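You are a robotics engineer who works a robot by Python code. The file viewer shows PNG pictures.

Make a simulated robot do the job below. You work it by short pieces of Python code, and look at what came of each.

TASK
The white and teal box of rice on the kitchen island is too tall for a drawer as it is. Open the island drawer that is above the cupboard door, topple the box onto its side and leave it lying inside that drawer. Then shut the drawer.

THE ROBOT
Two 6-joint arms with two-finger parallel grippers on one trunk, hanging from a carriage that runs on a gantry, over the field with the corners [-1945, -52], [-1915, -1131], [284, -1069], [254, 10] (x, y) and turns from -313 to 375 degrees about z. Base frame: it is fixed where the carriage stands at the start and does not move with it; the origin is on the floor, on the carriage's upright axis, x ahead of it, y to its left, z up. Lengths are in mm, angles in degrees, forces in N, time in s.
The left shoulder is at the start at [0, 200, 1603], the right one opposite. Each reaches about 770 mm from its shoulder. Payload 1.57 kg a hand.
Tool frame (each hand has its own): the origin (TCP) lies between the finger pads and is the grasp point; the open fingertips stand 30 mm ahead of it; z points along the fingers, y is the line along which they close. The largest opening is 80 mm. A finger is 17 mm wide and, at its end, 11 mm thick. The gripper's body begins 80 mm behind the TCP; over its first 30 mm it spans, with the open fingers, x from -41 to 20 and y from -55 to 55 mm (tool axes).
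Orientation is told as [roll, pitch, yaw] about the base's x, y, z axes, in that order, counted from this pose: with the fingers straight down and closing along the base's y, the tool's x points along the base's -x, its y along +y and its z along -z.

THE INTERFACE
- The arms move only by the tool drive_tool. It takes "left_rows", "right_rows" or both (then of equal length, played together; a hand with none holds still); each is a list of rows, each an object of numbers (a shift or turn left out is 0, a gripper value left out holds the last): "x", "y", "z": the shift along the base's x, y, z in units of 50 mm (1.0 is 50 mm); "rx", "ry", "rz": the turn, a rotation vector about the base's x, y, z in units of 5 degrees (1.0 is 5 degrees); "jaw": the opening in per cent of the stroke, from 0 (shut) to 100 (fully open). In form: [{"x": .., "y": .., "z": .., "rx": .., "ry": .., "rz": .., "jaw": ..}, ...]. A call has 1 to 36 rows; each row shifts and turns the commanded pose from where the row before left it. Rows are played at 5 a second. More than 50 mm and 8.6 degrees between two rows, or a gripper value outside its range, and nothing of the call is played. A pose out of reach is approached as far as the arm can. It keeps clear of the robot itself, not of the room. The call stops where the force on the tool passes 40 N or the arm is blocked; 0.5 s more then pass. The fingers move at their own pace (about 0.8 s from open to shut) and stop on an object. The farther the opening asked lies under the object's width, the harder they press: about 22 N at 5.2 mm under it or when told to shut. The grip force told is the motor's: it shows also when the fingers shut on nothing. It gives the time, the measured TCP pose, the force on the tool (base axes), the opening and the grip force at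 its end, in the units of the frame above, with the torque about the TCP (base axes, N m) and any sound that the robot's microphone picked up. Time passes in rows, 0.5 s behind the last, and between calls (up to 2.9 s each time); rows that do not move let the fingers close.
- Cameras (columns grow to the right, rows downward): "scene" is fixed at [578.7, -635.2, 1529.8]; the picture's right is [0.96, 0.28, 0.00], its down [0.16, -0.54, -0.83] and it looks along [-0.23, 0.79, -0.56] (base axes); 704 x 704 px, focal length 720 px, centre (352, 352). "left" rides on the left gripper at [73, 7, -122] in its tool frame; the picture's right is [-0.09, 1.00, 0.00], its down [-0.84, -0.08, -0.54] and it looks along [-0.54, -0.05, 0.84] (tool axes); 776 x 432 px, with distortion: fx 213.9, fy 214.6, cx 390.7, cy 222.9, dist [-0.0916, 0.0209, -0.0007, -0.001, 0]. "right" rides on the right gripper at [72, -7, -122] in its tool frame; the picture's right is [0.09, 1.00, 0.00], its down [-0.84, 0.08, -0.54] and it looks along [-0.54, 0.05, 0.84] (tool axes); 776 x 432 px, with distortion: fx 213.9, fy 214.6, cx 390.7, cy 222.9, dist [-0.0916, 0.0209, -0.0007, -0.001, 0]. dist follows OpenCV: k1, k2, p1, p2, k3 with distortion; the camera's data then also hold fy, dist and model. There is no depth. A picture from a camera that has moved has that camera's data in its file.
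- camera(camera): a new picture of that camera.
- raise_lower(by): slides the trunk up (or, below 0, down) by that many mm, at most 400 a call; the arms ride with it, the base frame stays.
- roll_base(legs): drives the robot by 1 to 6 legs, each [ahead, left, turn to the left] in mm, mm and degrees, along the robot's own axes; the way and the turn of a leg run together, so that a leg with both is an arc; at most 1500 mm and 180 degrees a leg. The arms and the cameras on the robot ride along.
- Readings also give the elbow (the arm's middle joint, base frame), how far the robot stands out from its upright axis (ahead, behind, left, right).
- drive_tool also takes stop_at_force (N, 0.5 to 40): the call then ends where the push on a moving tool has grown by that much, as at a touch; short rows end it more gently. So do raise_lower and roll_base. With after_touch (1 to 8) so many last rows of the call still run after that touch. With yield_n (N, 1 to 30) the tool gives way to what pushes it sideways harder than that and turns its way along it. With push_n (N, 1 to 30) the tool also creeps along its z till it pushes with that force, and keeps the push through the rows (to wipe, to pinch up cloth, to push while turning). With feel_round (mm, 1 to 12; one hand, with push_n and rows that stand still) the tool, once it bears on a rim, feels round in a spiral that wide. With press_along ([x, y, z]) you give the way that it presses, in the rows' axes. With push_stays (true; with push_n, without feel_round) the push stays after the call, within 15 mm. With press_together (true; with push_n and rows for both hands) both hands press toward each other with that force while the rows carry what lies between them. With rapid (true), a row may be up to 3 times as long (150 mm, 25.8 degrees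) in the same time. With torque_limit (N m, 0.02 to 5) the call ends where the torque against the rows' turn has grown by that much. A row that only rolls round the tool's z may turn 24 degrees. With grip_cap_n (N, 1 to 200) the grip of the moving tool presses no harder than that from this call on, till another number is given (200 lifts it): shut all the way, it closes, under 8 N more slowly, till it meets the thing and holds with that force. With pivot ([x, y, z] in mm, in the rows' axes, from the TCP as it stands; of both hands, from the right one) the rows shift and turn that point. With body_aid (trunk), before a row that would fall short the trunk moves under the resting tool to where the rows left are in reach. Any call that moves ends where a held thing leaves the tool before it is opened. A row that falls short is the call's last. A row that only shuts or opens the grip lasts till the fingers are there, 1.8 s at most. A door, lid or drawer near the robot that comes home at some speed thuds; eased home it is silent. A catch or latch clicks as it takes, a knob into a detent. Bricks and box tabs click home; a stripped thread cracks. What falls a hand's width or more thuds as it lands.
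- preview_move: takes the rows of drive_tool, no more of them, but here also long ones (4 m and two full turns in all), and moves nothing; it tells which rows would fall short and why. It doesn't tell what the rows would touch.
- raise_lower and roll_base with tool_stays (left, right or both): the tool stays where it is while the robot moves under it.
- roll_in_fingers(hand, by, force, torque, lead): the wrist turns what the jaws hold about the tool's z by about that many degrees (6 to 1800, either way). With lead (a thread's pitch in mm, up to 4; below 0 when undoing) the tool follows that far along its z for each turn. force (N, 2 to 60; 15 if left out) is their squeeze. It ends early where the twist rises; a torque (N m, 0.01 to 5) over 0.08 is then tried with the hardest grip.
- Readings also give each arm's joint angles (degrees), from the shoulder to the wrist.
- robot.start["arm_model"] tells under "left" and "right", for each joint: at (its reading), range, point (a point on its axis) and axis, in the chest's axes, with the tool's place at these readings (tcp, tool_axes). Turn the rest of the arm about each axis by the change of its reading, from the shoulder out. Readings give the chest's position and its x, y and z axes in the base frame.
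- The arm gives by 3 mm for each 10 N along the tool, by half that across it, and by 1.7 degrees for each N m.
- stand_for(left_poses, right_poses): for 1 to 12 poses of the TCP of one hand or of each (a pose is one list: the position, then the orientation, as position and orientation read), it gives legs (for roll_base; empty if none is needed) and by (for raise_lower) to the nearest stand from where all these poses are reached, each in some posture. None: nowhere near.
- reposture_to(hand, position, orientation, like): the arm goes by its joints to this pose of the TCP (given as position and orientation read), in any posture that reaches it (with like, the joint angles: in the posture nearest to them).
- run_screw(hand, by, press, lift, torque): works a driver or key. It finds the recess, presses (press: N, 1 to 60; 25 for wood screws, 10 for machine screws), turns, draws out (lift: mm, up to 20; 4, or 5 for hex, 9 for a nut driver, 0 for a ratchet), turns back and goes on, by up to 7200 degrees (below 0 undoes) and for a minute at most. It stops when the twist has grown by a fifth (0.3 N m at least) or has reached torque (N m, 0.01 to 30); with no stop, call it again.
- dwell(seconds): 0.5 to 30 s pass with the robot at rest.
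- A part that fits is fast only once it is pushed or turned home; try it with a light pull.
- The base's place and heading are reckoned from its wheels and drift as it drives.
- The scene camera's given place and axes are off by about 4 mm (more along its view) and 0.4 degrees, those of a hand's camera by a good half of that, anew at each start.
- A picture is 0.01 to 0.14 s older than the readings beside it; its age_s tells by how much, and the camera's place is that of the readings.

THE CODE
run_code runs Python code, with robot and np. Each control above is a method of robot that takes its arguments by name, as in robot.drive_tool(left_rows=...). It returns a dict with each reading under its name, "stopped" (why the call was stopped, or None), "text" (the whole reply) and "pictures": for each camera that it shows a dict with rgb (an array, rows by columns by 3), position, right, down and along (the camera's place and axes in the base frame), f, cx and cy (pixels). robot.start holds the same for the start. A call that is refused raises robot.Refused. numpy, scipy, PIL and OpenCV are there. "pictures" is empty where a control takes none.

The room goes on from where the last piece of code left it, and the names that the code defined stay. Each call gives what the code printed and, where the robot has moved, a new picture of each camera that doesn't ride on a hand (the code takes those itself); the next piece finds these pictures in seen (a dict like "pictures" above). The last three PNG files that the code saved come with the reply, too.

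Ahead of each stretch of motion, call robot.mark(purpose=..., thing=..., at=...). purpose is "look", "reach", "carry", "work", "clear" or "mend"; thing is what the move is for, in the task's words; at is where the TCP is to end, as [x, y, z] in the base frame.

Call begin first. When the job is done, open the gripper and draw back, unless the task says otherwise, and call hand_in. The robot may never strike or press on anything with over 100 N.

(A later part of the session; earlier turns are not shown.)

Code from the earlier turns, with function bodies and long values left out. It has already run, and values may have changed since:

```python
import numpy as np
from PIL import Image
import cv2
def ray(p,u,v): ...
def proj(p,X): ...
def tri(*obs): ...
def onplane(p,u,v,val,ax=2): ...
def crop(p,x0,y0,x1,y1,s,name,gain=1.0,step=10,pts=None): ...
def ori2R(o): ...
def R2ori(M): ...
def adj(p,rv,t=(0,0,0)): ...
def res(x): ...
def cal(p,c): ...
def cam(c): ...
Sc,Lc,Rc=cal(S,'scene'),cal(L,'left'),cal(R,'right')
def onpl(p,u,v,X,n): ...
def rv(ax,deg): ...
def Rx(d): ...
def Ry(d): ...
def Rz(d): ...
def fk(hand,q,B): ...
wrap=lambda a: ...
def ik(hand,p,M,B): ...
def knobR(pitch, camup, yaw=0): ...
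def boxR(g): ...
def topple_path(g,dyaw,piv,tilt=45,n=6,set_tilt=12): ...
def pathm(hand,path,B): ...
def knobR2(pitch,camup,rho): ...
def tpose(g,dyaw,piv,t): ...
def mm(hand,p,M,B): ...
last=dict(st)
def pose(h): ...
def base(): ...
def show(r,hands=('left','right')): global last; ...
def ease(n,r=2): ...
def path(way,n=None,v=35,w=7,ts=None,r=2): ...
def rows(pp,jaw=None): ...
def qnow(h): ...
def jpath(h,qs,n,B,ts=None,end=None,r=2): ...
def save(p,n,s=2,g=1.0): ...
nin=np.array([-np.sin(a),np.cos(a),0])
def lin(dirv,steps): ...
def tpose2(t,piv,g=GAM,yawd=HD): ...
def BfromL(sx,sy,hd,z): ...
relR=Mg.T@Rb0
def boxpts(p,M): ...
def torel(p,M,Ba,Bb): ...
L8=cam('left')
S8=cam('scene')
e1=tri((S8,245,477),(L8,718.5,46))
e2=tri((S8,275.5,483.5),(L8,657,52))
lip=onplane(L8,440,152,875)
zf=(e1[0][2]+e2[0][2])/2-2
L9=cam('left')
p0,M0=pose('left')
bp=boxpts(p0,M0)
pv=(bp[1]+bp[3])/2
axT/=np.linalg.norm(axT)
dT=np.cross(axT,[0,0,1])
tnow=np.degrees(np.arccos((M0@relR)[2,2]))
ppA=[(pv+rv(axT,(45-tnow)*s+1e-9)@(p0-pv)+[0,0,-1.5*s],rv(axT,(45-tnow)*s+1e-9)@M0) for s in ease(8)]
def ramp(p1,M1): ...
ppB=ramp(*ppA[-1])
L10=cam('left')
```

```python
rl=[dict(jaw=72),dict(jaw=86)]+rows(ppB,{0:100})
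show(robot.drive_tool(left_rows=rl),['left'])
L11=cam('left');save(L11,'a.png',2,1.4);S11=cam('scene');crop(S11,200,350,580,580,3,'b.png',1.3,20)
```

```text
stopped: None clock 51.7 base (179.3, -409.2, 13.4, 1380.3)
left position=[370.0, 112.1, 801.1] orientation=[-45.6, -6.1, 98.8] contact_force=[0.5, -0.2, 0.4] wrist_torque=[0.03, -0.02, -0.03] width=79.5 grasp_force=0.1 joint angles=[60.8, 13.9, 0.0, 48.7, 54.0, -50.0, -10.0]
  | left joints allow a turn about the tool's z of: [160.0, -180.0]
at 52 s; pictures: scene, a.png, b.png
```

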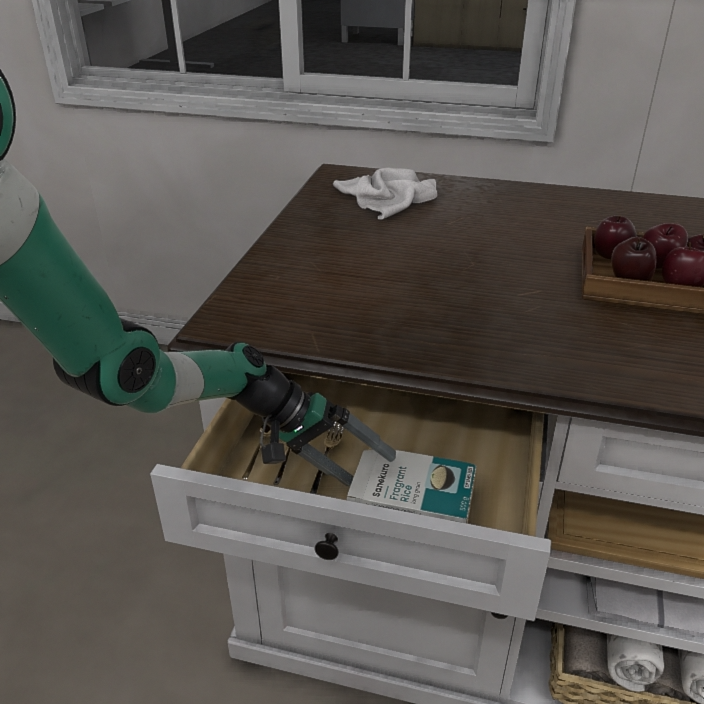

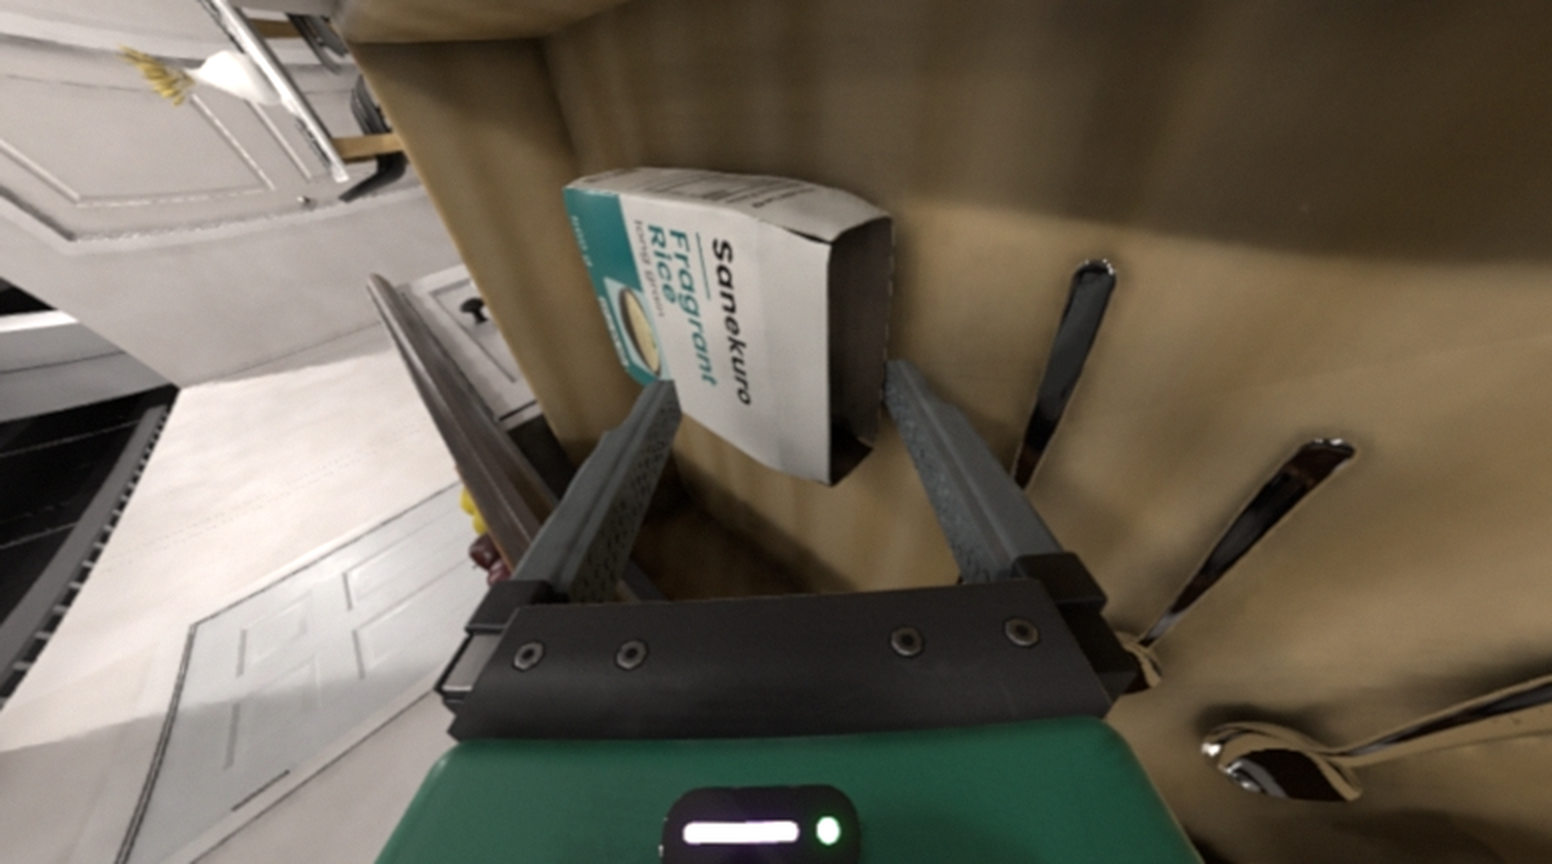

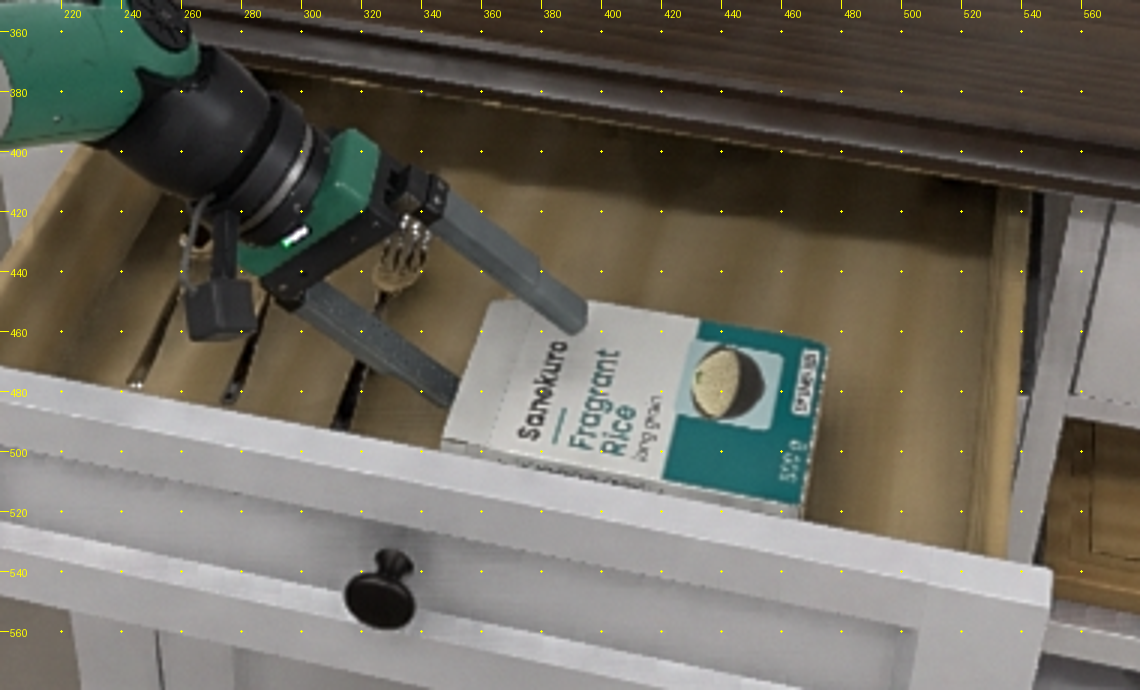

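```python
Ko=np.array([380.4,-60.8,801.5])
R12=cam('right');u,v=proj(R12,Ko)[0].astype(int);crop(R12,u-40,v-30,u+40,v+30,8,'a.png',1.3,10,pts=[Ko])
Bn=base()
for pit,rho in[(52,35),(54,35),(54,42),(55,38),(56,35)]:
    M=knobR2(pit,0,rho);print(pit,rho,[mm('left',Ko+nin*s-13*M[:,2],M,Bn) for s in(-15,0,130,267)])
MC=knobR2(55,0,38);GC=Ko-13*MC[:,2]
def low(p,M,w=40):
    pts=np.array([[x,y,30] for x in(-8.5,8.5) for y in(-w-11,w+11)]+[[x,y,z] for x in(-10,10) for y in(-w-15,w+15) for z in(0,-20,-40,-60)]+[[x,y,-80] for x in(-41,20) for y in(-55,55)]+[[x,y,z] for x in(60,100) for y in(-10,24) for z in(-110,-150)]+[[-65,y,z] for y in(-25,25) for z in(-95,-140)])
    return p+pts@M.T
def clr(p,M,yo=-41,yi=-8,top=855,w=40):
    q=low(p,M,w);dy=np.maximum(np.maximum(yo-q[:,1],q[:,1]-yi),0);dz=np.maximum(q[:,2]-top,0);return np.hypot(dy,dz).min().round()
p,M=pose('left')
preC=GC+[0,-22,38]
way=[(p,M),(p+[-12,-6,40],knobR2(77,0,48)),(np.array([368,55,915.]),knobR2(70,0,52)),(np.array([385,-20,940.]),knobR2(66,0,52)),(np.array([388,-80,915.]),knobR2(63,0,50)),(preC,knobR2(59,0,43))]
ppC=path(way,v=24)
for p_,M_ in ppC+[(GC,MC)]:print(p_.round(),mm('left',p_,M_,Bn),clr(p_,M_))
print(robot.preview_move(left_rows=rows(ppC)+rows(path([ppC[-1],(GC,MC)],n=4)))['text'])
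q=low(GC+264*nin,MC,30);print('lip clearance',(193-q[(q[:,2]>850)&(q[:,2]<905)][:,1]).min())
```

```text
52 35 [(array([-17., -17.,  83., -57., -52., 139.]), 93, 145), (array([-12., -17.,  83., -57., -47., 135.]), 93, 144), (array([ 30.,  -8.,  76., -26., -20.,  81.]), 75, 194), (array([ 50.,  16.,  45.,  28., -13.,  16.]), 20, 304)]
54 35 [(array([-15., -18.,  85., -54., -49., 136.]), 98, 141), (array([ -9., -18.,  85., -54., -45., 131.]), 98, 141), (array([ 32.,  -8.,  77., -16., -21.,  70.]), 77, 197), (array([ 51.,  16.,  46.,  31., -16.,  13.]), 20, 308)]
54 42 [(array([-15., -19.,  82., -64., -44., 150.]), 89, 123), (array([ -8., -19.,  82., -65., -38., 146.]), 89, 123), (array([ 36.,  -9.,  73.,   3., -11.,  53.]), 69, 184), (array([ 54.,  17.,  40.,  71., -16., -24.]), 13, 300)]
55 38 [(array([-14., -19.,  85., -57., -45., 139.]), 97, 132), (array([ -7., -19.,  85., -56., -40., 134.]), 97, 132), (array([ 35.,  -9.,  76.,  -5., -18.,  59.]), 75, 193), (array([ 53.,  17.,  44.,  46., -17.,  -2.]), 18, 307)]
56 35 [(array([-12., -19.,  87., -51., -46., 131.]), 103, 139), (array([ -6., -19.,  87., -50., -42., 126.]), 102, 139), (array([ 34.,  -8.,  78.,  -7., -23.,  60.]), 80, 200), (array([ 52.,  17.,  46.,  33., -19.,  11.]), 20, 313)]
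[370. 112. 801.] (array([ 61.,  13.,  50.,  54., -50.,  -9.]), 25, 297) 1.0
[367. 112. 809.] (array([ 62.,  11.,  55.,  53., -52.,  -7.]), 32, 293) 1.0
[361. 110. 824.] (array([ 63.,   8.,  63.,  52., -54.,  -5.]), 47, 284) 12.0
[358. 105. 845.] (array([ 63.,   3.,  73.,  50., -56.,  -1.]), 68, 271) 28.0
[359.  96. 867.] (array([ 62.,  -1.,  82.,  49., -57.,   4.]), 90, 255) 45.0
[362.  83. 888.] (array([ 61.,  -6.,  91.,  48., -57.,   9.]), 115, 235) 57.0
[365.  67. 906.] (array([ 58., -10.,  99.,  45., -55.,  14.]), 138, 215) 57.0
[369.  50. 918.] (array([ 55., -14., 104.,  43., -53.,  18.]), 156, 196) 50.0
[374.  30. 928.] (array([ 50., -18., 110.,  39., -49.,  24.]), 173, 176) 39.0
[380.   7. 936.] (array([ 43., -22., 114.,  32., -45.,  33.]), 188, 156) 29.0
[385. -16. 940.] (array([ 35., -25., 117.,  23., -40.,  44.]), 199, 139) 26.0
[386. -40. 937.] (array([ 25., -28., 118.,   9., -35.,  60.]), 203, 123) 23.0
[388. -65. 928.] (array([ 12., -30., 117., -13., -32.,  86.]), 199, 111) 19.0
[388. -80. 915.] (array([  2., -30., 114., -30., -34., 106.]), 189, 108) 19.0
[386. -85. 899.] (array([ -3., -29., 110., -39., -37., 117.]), 175, 110) 23.0
[381. -89. 876.] (array([ -8., -28., 105., -45., -39., 125.]), 157, 111) 26.0
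[377. -90. 858.] (array([-10., -26., 100., -49., -40., 130.]), 143, 112) 27.0
[374. -90. 848.] (array([-11., -26.,  98., -51., -41., 132.]), 135, 113) 27.0
[374. -68. 810.] (array([ -7., -19.,  85., -56., -40., 134.]), 97, 132) 2.0
left hand would fall short: row 4 (row 4: joint 5 at its end (1 is at the shoulder); short by 25.0 mm and 2.0 degrees; another posture of the arm reaches the last pose; with body_aid the robot looks for a place from which the rows are in reach)
lip clearance 0.20135076347821723
at 53 s; pictures: scene, a.png
```

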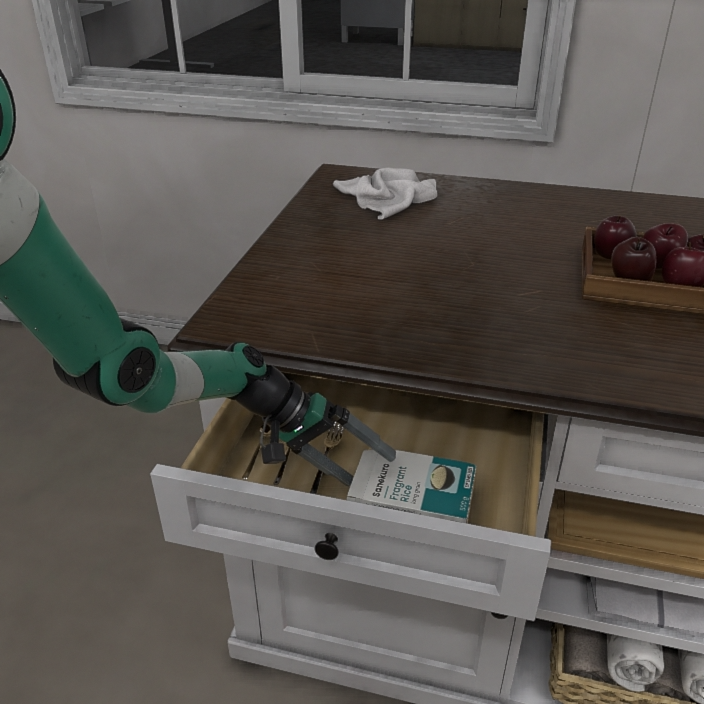

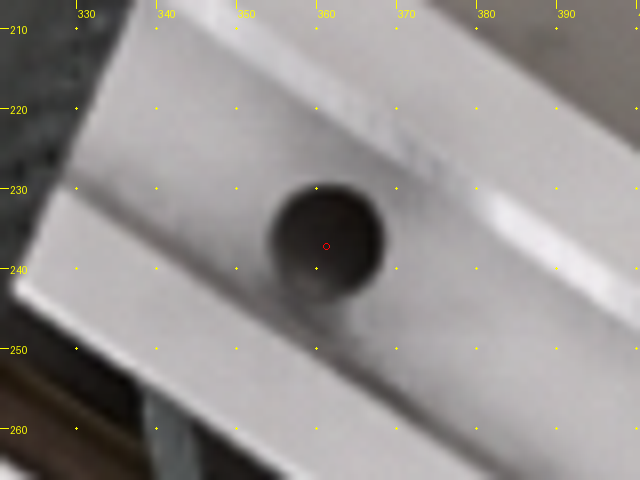

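```python
MC=knobR2(52,0,34);GC=Ko-13*MC[:,2]
preC=GC+[2,-18,36]
way=[(p,M),(p+[-8,-7,42],knobR2(74,0,45)),(np.array([374,55,915.]),knobR2(64,0,49)),(np.array([386,-20,940.]),knobR2(61,0,50)),(np.array([388,-80,915.]),knobR2(59,0,47)),(preC,knobR2(56,0,40))]
ppC=path(way,v=24)
print([(float(mm('left',p_,M_,Bn)[0][4]),float(clr(p_,M_))) for p_,M_ in ppC])
rl=rows(ppC,{8:75})
t=robot.preview_move(left_rows=rl+rows(path([ppC[-1],(GC,MC)],n=4)))['text'];print(t)
if 'every row' in t:
    robot.mark(purpose='reach',thing='knob of the island drawer (to shut it)',at=GC.round().tolist())
    show(robot.drive_tool(left_rows=rl),['left'])
    L13=cam('left');u,v=proj(L13,Ko)[0].astype(int);crop(L13,u-70,v-50,u+70,v+50,6,'a.png',1.3,10,pts=[Ko])
```

```text
[(-50.0, 1.0), (-51.0, 1.0), (-52.0, 12.0), (-52.0, 28.0), (-51.0, 44.0), (-49.0, 54.0), (-46.0, 56.0), (-44.0, 49.0), (-41.0, 39.0), (-38.0, 31.0), (-36.0, 26.0), (-36.0, 23.0), (-40.0, 20.0), (-44.0, 19.0), (-46.0, 20.0), (-47.0, 22.0), (-48.0, 23.0), (-48.0, 22.0)]
every row is in reach
stopped: None clock 57.1 base (179.3, -409.1, 13.4, 1380.3)
left position=[375.6, -85.6, 845.0] orientation=[-45.0, -25.4, 114.9] contact_force=[-0.5, 0.2, -0.8] wrist_torque=[-0.03, 0.03, 0.0] width=59.5 grasp_force=0.2 joint angles=[-13.0, -23.2, 0.0, 96.2, -51.1, -46.8, 131.2]
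  | left joints allow a turn about the tool's z of: [300.0, -40.0]
at 57 s; pictures: scene, a.png
```

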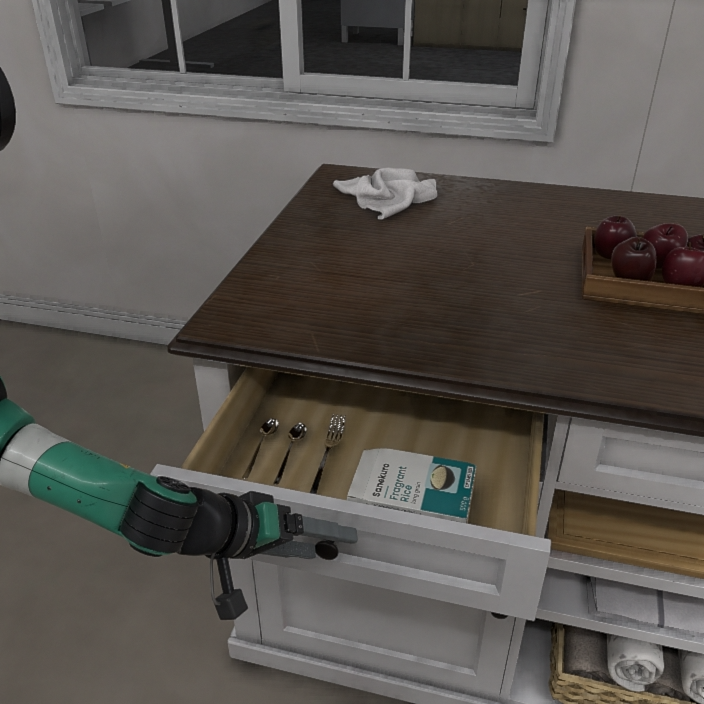

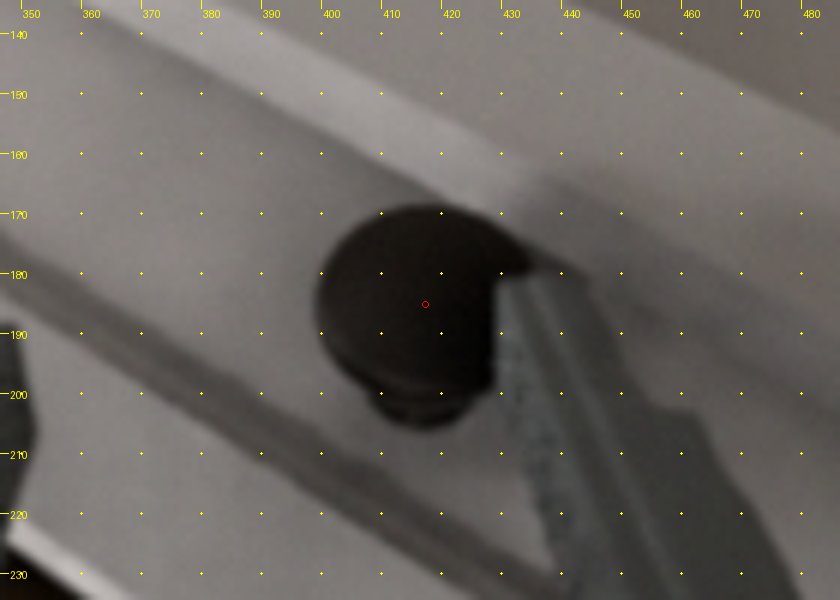

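```python
p,M=pose('left');print(M.T@(Ko-p))
Mm=knobR2(54,0,37)
pp=path([(p,M),(Ko-Mm@[2,6,34],Mm),(GC,MC)],n=6)
print([(M_.T@(Ko-p_)).round() for p_,M_ in pp])
show(robot.drive_tool(left_rows=rows(pp)),['left'])
p,M=pose('left');e=M.T@(Ko-p);print(e)
assert last['stopped'] is None and abs(e[0])<4 and abs(e[1])<5
d=(M[:,1]*e[1]+M[:,0]*e[0])/50
show(robot.drive_tool(left_rows=[dict(x=d[0],y=d[1],z=d[2],jaw=0),dict(jaw=0),dict(jaw=0)]),['left'])
L14=cam('left');save(L14,'a.png',2,1.3)
steps2=[3,6,10,14]+[16]*11+[14,12,9,6,3];print(sum(steps2))
print(robot.preview_move(left_rows=lin(nin,steps2+[3]*6))['text'])
```

```text
[ 0.16404477 23.53356265 44.45755862]
[array([ 0., 24., 44.]), array([ 1., 20., 43.]), array([ 2., 13., 40.]), array([ 2.,  5., 33.]), array([ 1.,  1., 24.]), array([ 1., -0., 17.]), array([ 0.,  0., 13.])]
stopped: None clock 58.7 base (179.4, -409.1, 13.4, 1380.3)
left position=[376.7, -69.7, 809.6] orientation=[-40.3, -30.4, 115.0] contact_force=[-0.5, -0.2, 0.3] wrist_torque=[0.04, 0.0, 0.0] width=59.5 grasp_force=0.1 joint angles=[-11.5, -16.7, 0.0, 83.4, -54.9, -48.0, 133.3]
  | left joints allow a turn about the tool's z of: [300.0, -40.0]
[-1.50958002  1.22083106 12.4394831 ]
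stopped: None clock 59.5 base (179.5, -409.0, 13.4, 1380.3)
left position=[376.2, -69.0, 811.4] orientation=[-40.4, -30.4, 115.1] contact_force=[1.1, 1.0, 1.5] wrist_torque=[0.0, -0.04, -0.04] width=31.7 grasp_force=22.1 joint angles=[-10.8, -16.9, 0.0, 83.6, -54.9, -47.5, 132.9]
  | left joints allow a turn about the tool's z of: [300.0, -40.0]
253
every row is in reach
at 60 s; pictures: scene, a.png
```

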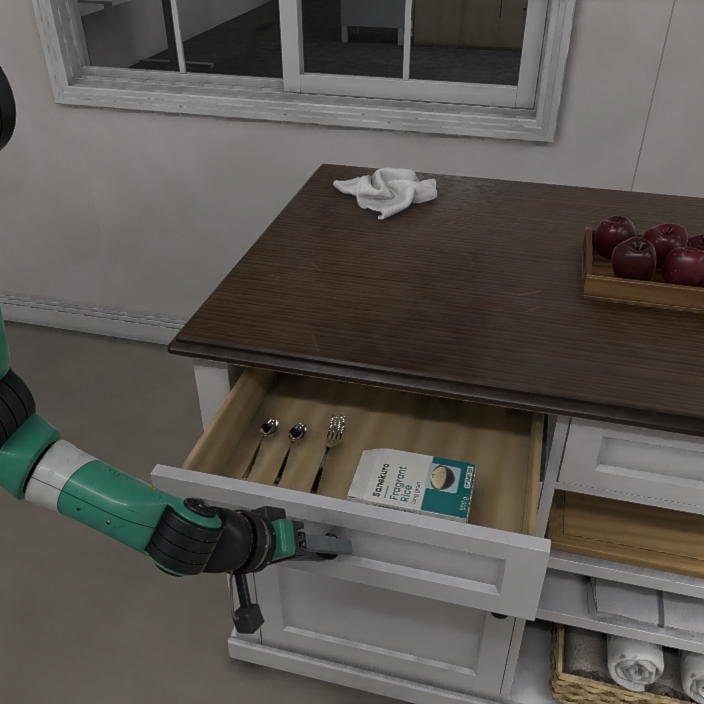

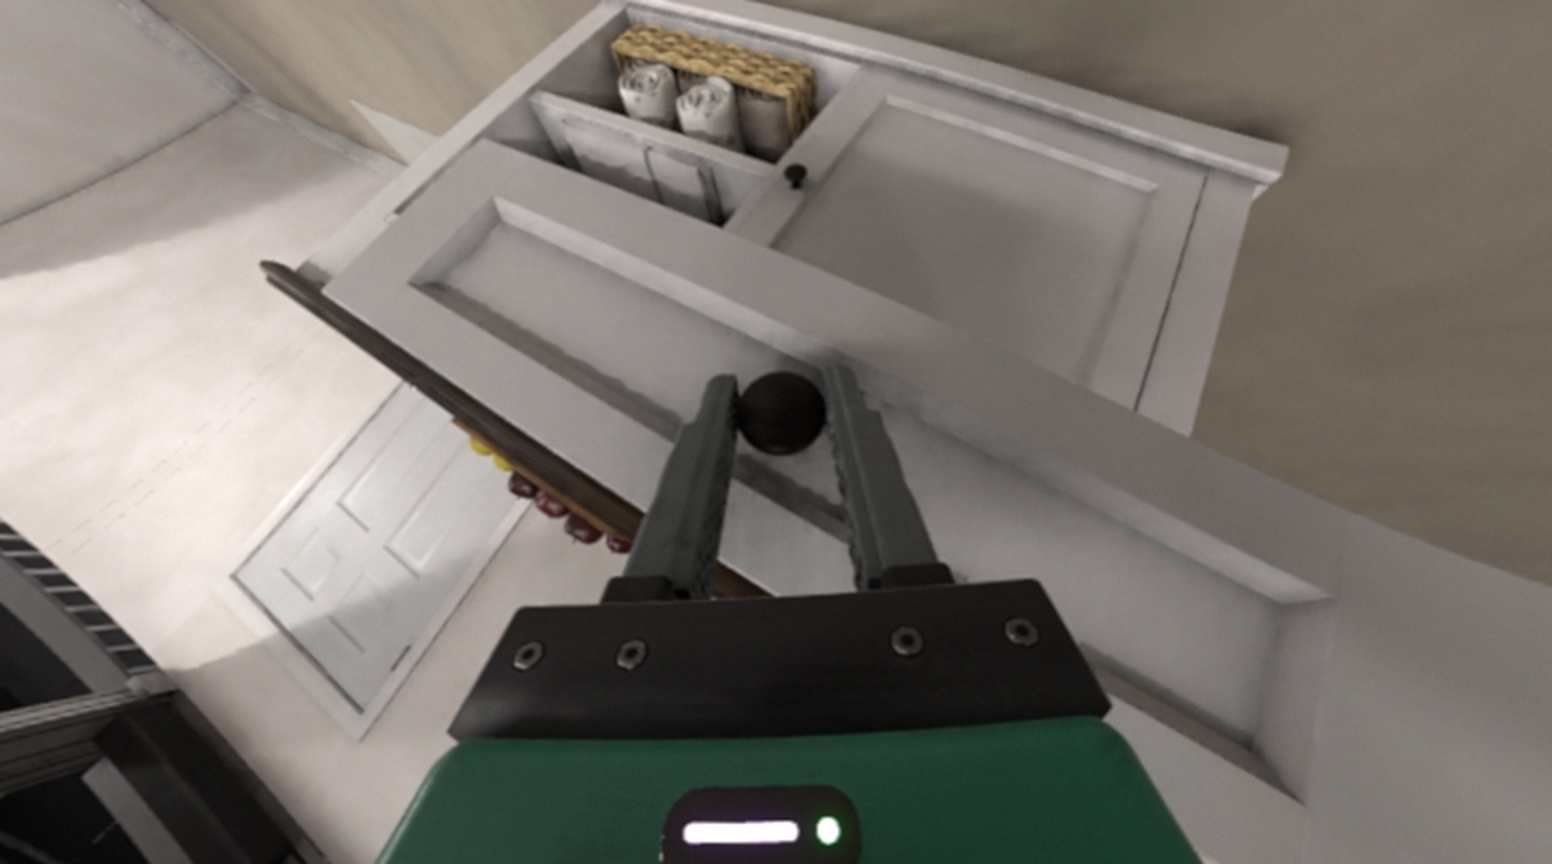

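```python
pc0,_=pose('left')
robot.mark(purpose='work',thing='island drawer above the cupboard door (push shut)',at=(pc0+264*nin).round().tolist())
show(robot.drive_tool(left_rows=lin(nin,steps2),yield_n=10),['left']);print((pose('left')[0]-pc0)@nin)
if last['stopped'] is None:
    show(robot.drive_tool(left_rows=lin(nin,[3,3,3,2,2,2,2,2]),stop_at_force=10),['left']);print((pose('left')[0]-pc0)@nin)
S15=cam('scene');crop(S15,480,390,600,510,6,'a.png',1.3,20);crop(Sc,480,390,600,510,6,'b.png',1.3,20)
L15=cam('left');save(L15,'c.png',2,1.3)
```

```text
stopped: None clock 64.0 base (180.5, -409.2, 13.4, 1381.0)
left position=[367.8, 182.0, 809.7] orientation=[-40.5, -30.2, 114.8] contact_force=[3.0, -3.3, -0.3] wrist_torque=[0.06, -0.13, -0.17] width=31.7 grasp_force=21.8 joint angles=[48.4, 12.5, 0.0, 51.0, 18.8, -15.4, 25.6]
  | left joints allow a turn about the tool's z of: [200.0, -150.0]
251.13779661652208
stopped: stopped in row 8 (left hand): the force on the tool changed by as much as was asked; the commanded pose now lies on the row's line, as far along as the tool got clock 66.2 base (180.7, -409.1, 13.4, 1381.0)
left position=[367.9, 197.2, 810.1] orientation=[-40.4, -30.3, 114.9] contact_force=[4.4, -3.3, 2.5] wrist_torque=[-0.05, 0.02, -0.02] width=31.7 grasp_force=21.7 joint angles=[49.6, 15.7, 0.0, 46.0, 23.5, -14.3, 20.0]
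  | left joints allow a turn about the tool's z of: [190.0, -150.0]
  | stopped in row 8 (left hand): the force on the tool changed by as much as was asked; the commanded pose now lies on the row's line, as far along as the tool got
266.3286148178301
at 66 s; pictures: scene, a.png, b.png, c.png
```

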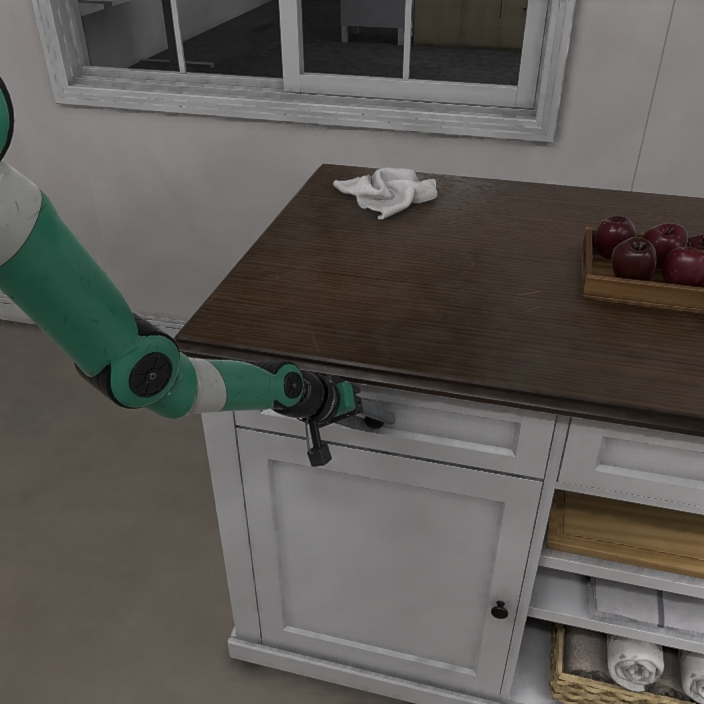

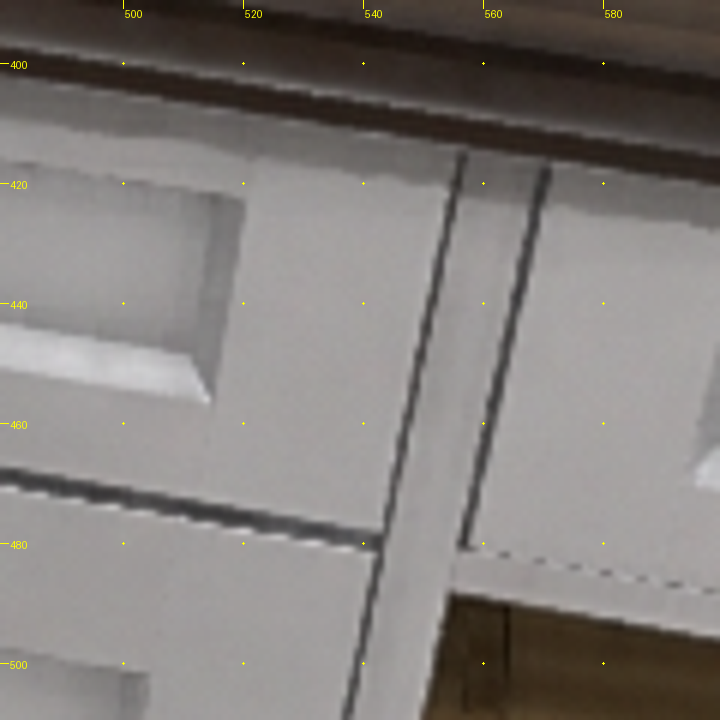

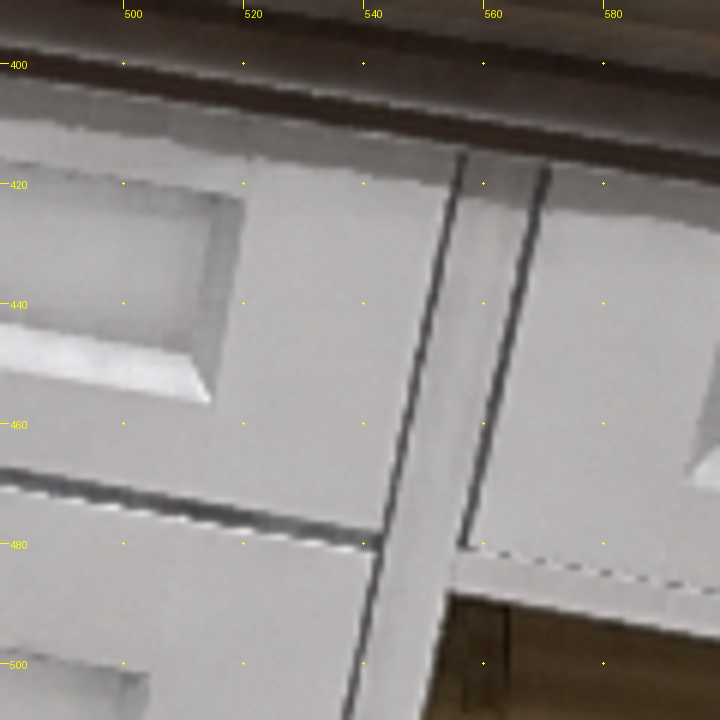

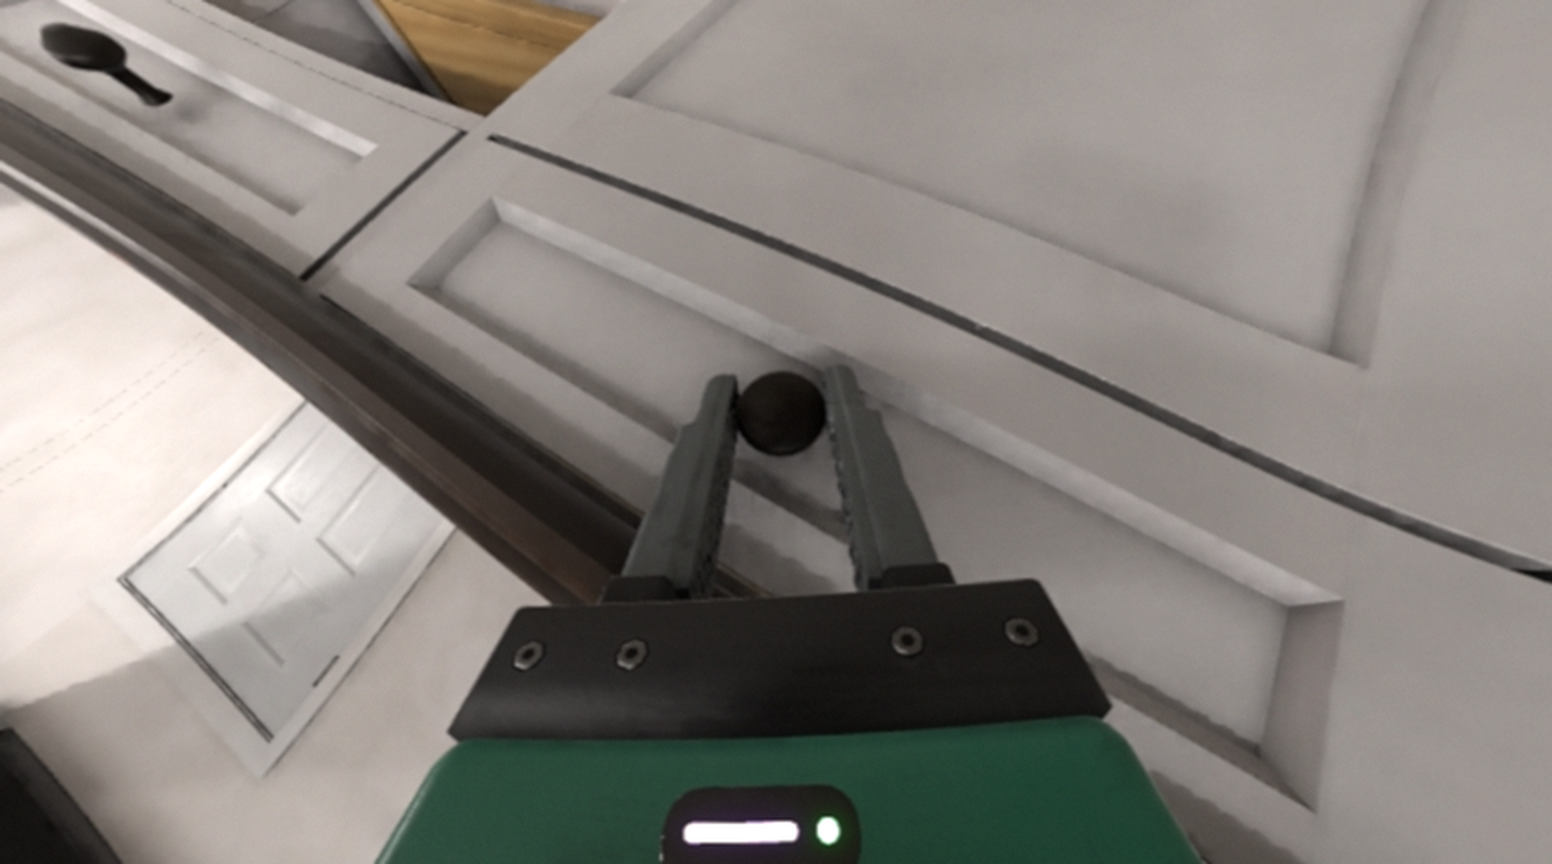

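```python
p,M=pose('left');pe=p-160*nin+[-10,0,40]
rl=[dict(jaw=62),dict(jaw=62)]+rows(path([(p,M),(pe,M)],v=28),{2:100})
t=robot.preview_move(left_rows=rl)['text'];print(t);assert 'every row' in t
robot.mark(purpose='clear',thing='knob of the shut island drawer',at=pe.round().tolist())
show(robot.drive_tool(left_rows=rl))
S16=cam('scene')
Image.fromarray(np.vstack([Sc['rgb'][350:500,180:600],S16['rgb'][350:500,180:600]])).resize((1260,900),Image.BICUBIC).save('a.png')
g=lambda p:cv2.cvtColor(p['rgb'],cv2.COLOR_RGB2GRAY)[418:466,470:534].astype(np.float32)
print(cv2.findTransformECC(g(Sc),g(S16),np.eye(2,3,dtype=np.float32),cv2.MOTION_TRANSLATION))
```

```text
every row is in reach
stopped: None clock 69.8 base (180.1, -408.8, 13.4, 1381.1)
left position=[357.4, 37.5, 850.2] orientation=[-40.3, -30.4, 114.8] contact_force=[0.3, -0.2, -0.8] wrist_torque=[0.02, 0.01, 0.05] width=79.4 grasp_force=0.0 joint angles=[27.9, -15.9, 0.0, 93.7, -20.7, -31.5, 75.1]
right position=[387.3, -382.4, 841.7] orientation=[-33.9, -33.1, 123.6] contact_force=[0.2, -0.1, -0.7] wrist_torque=[0.01, 0.01, 0.0] width=79.5 grasp_force=0.0 joint angles=[-17.5, -23.4, 0.0, 98.7, 41.7, -46.0, -104.1]
  | left joints allow a turn about the tool's z of: [250.0, -90.0]
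(0.9693836302038663, array([[1.        , 0.        , 0.06566697],
       [0.        , 1.        , 0.05135749]], dtype=float32))
at 70 s; pictures: scene, a.png
```

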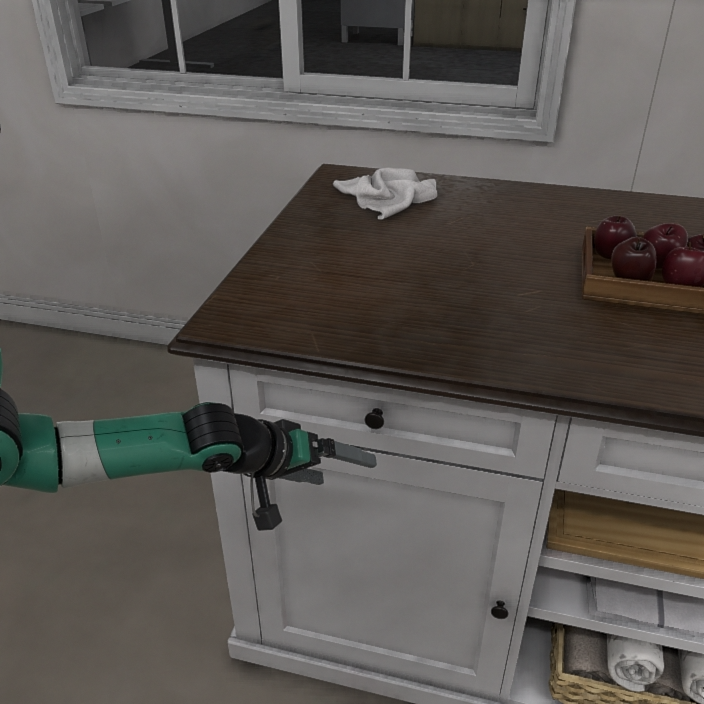

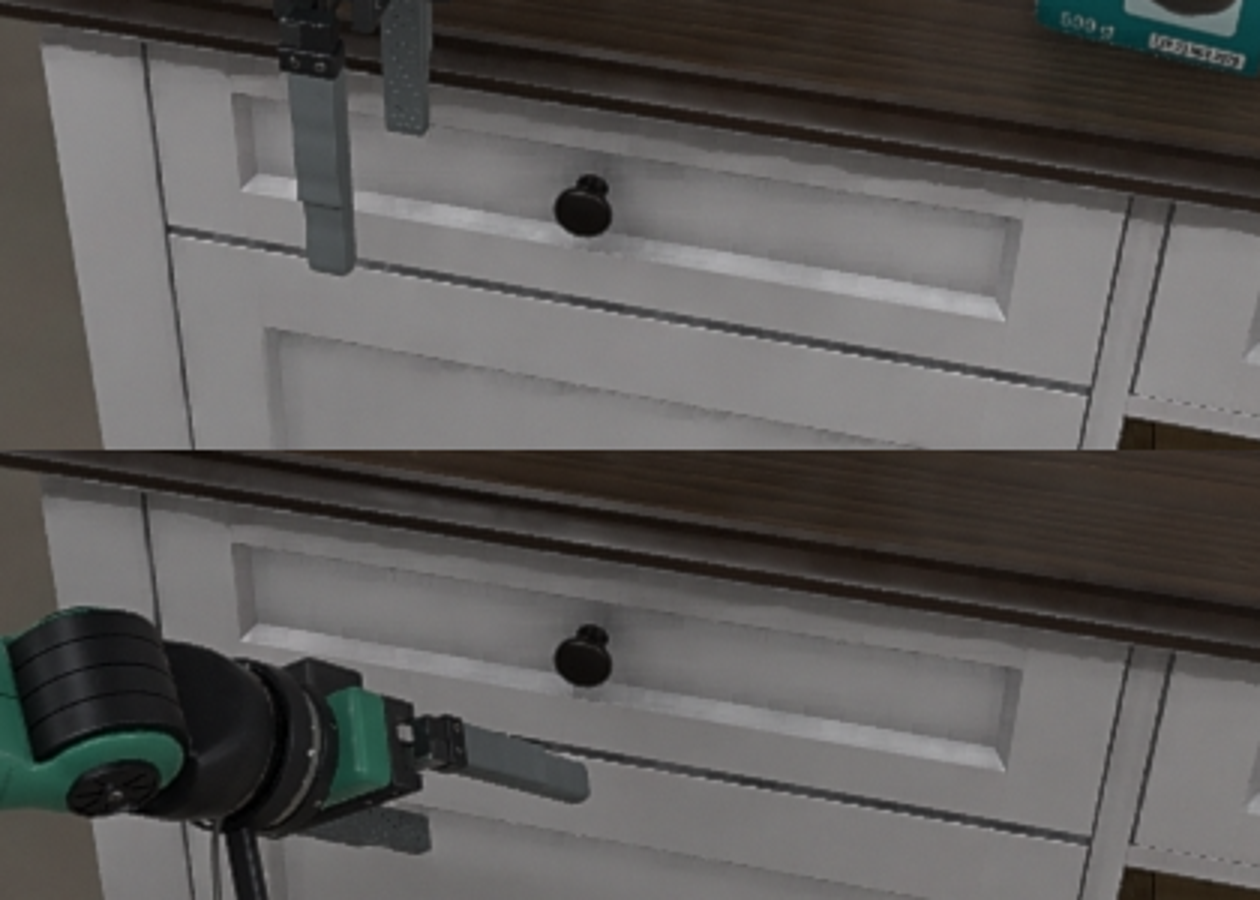

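Request:
hand_in()

```text
Handed in.
```

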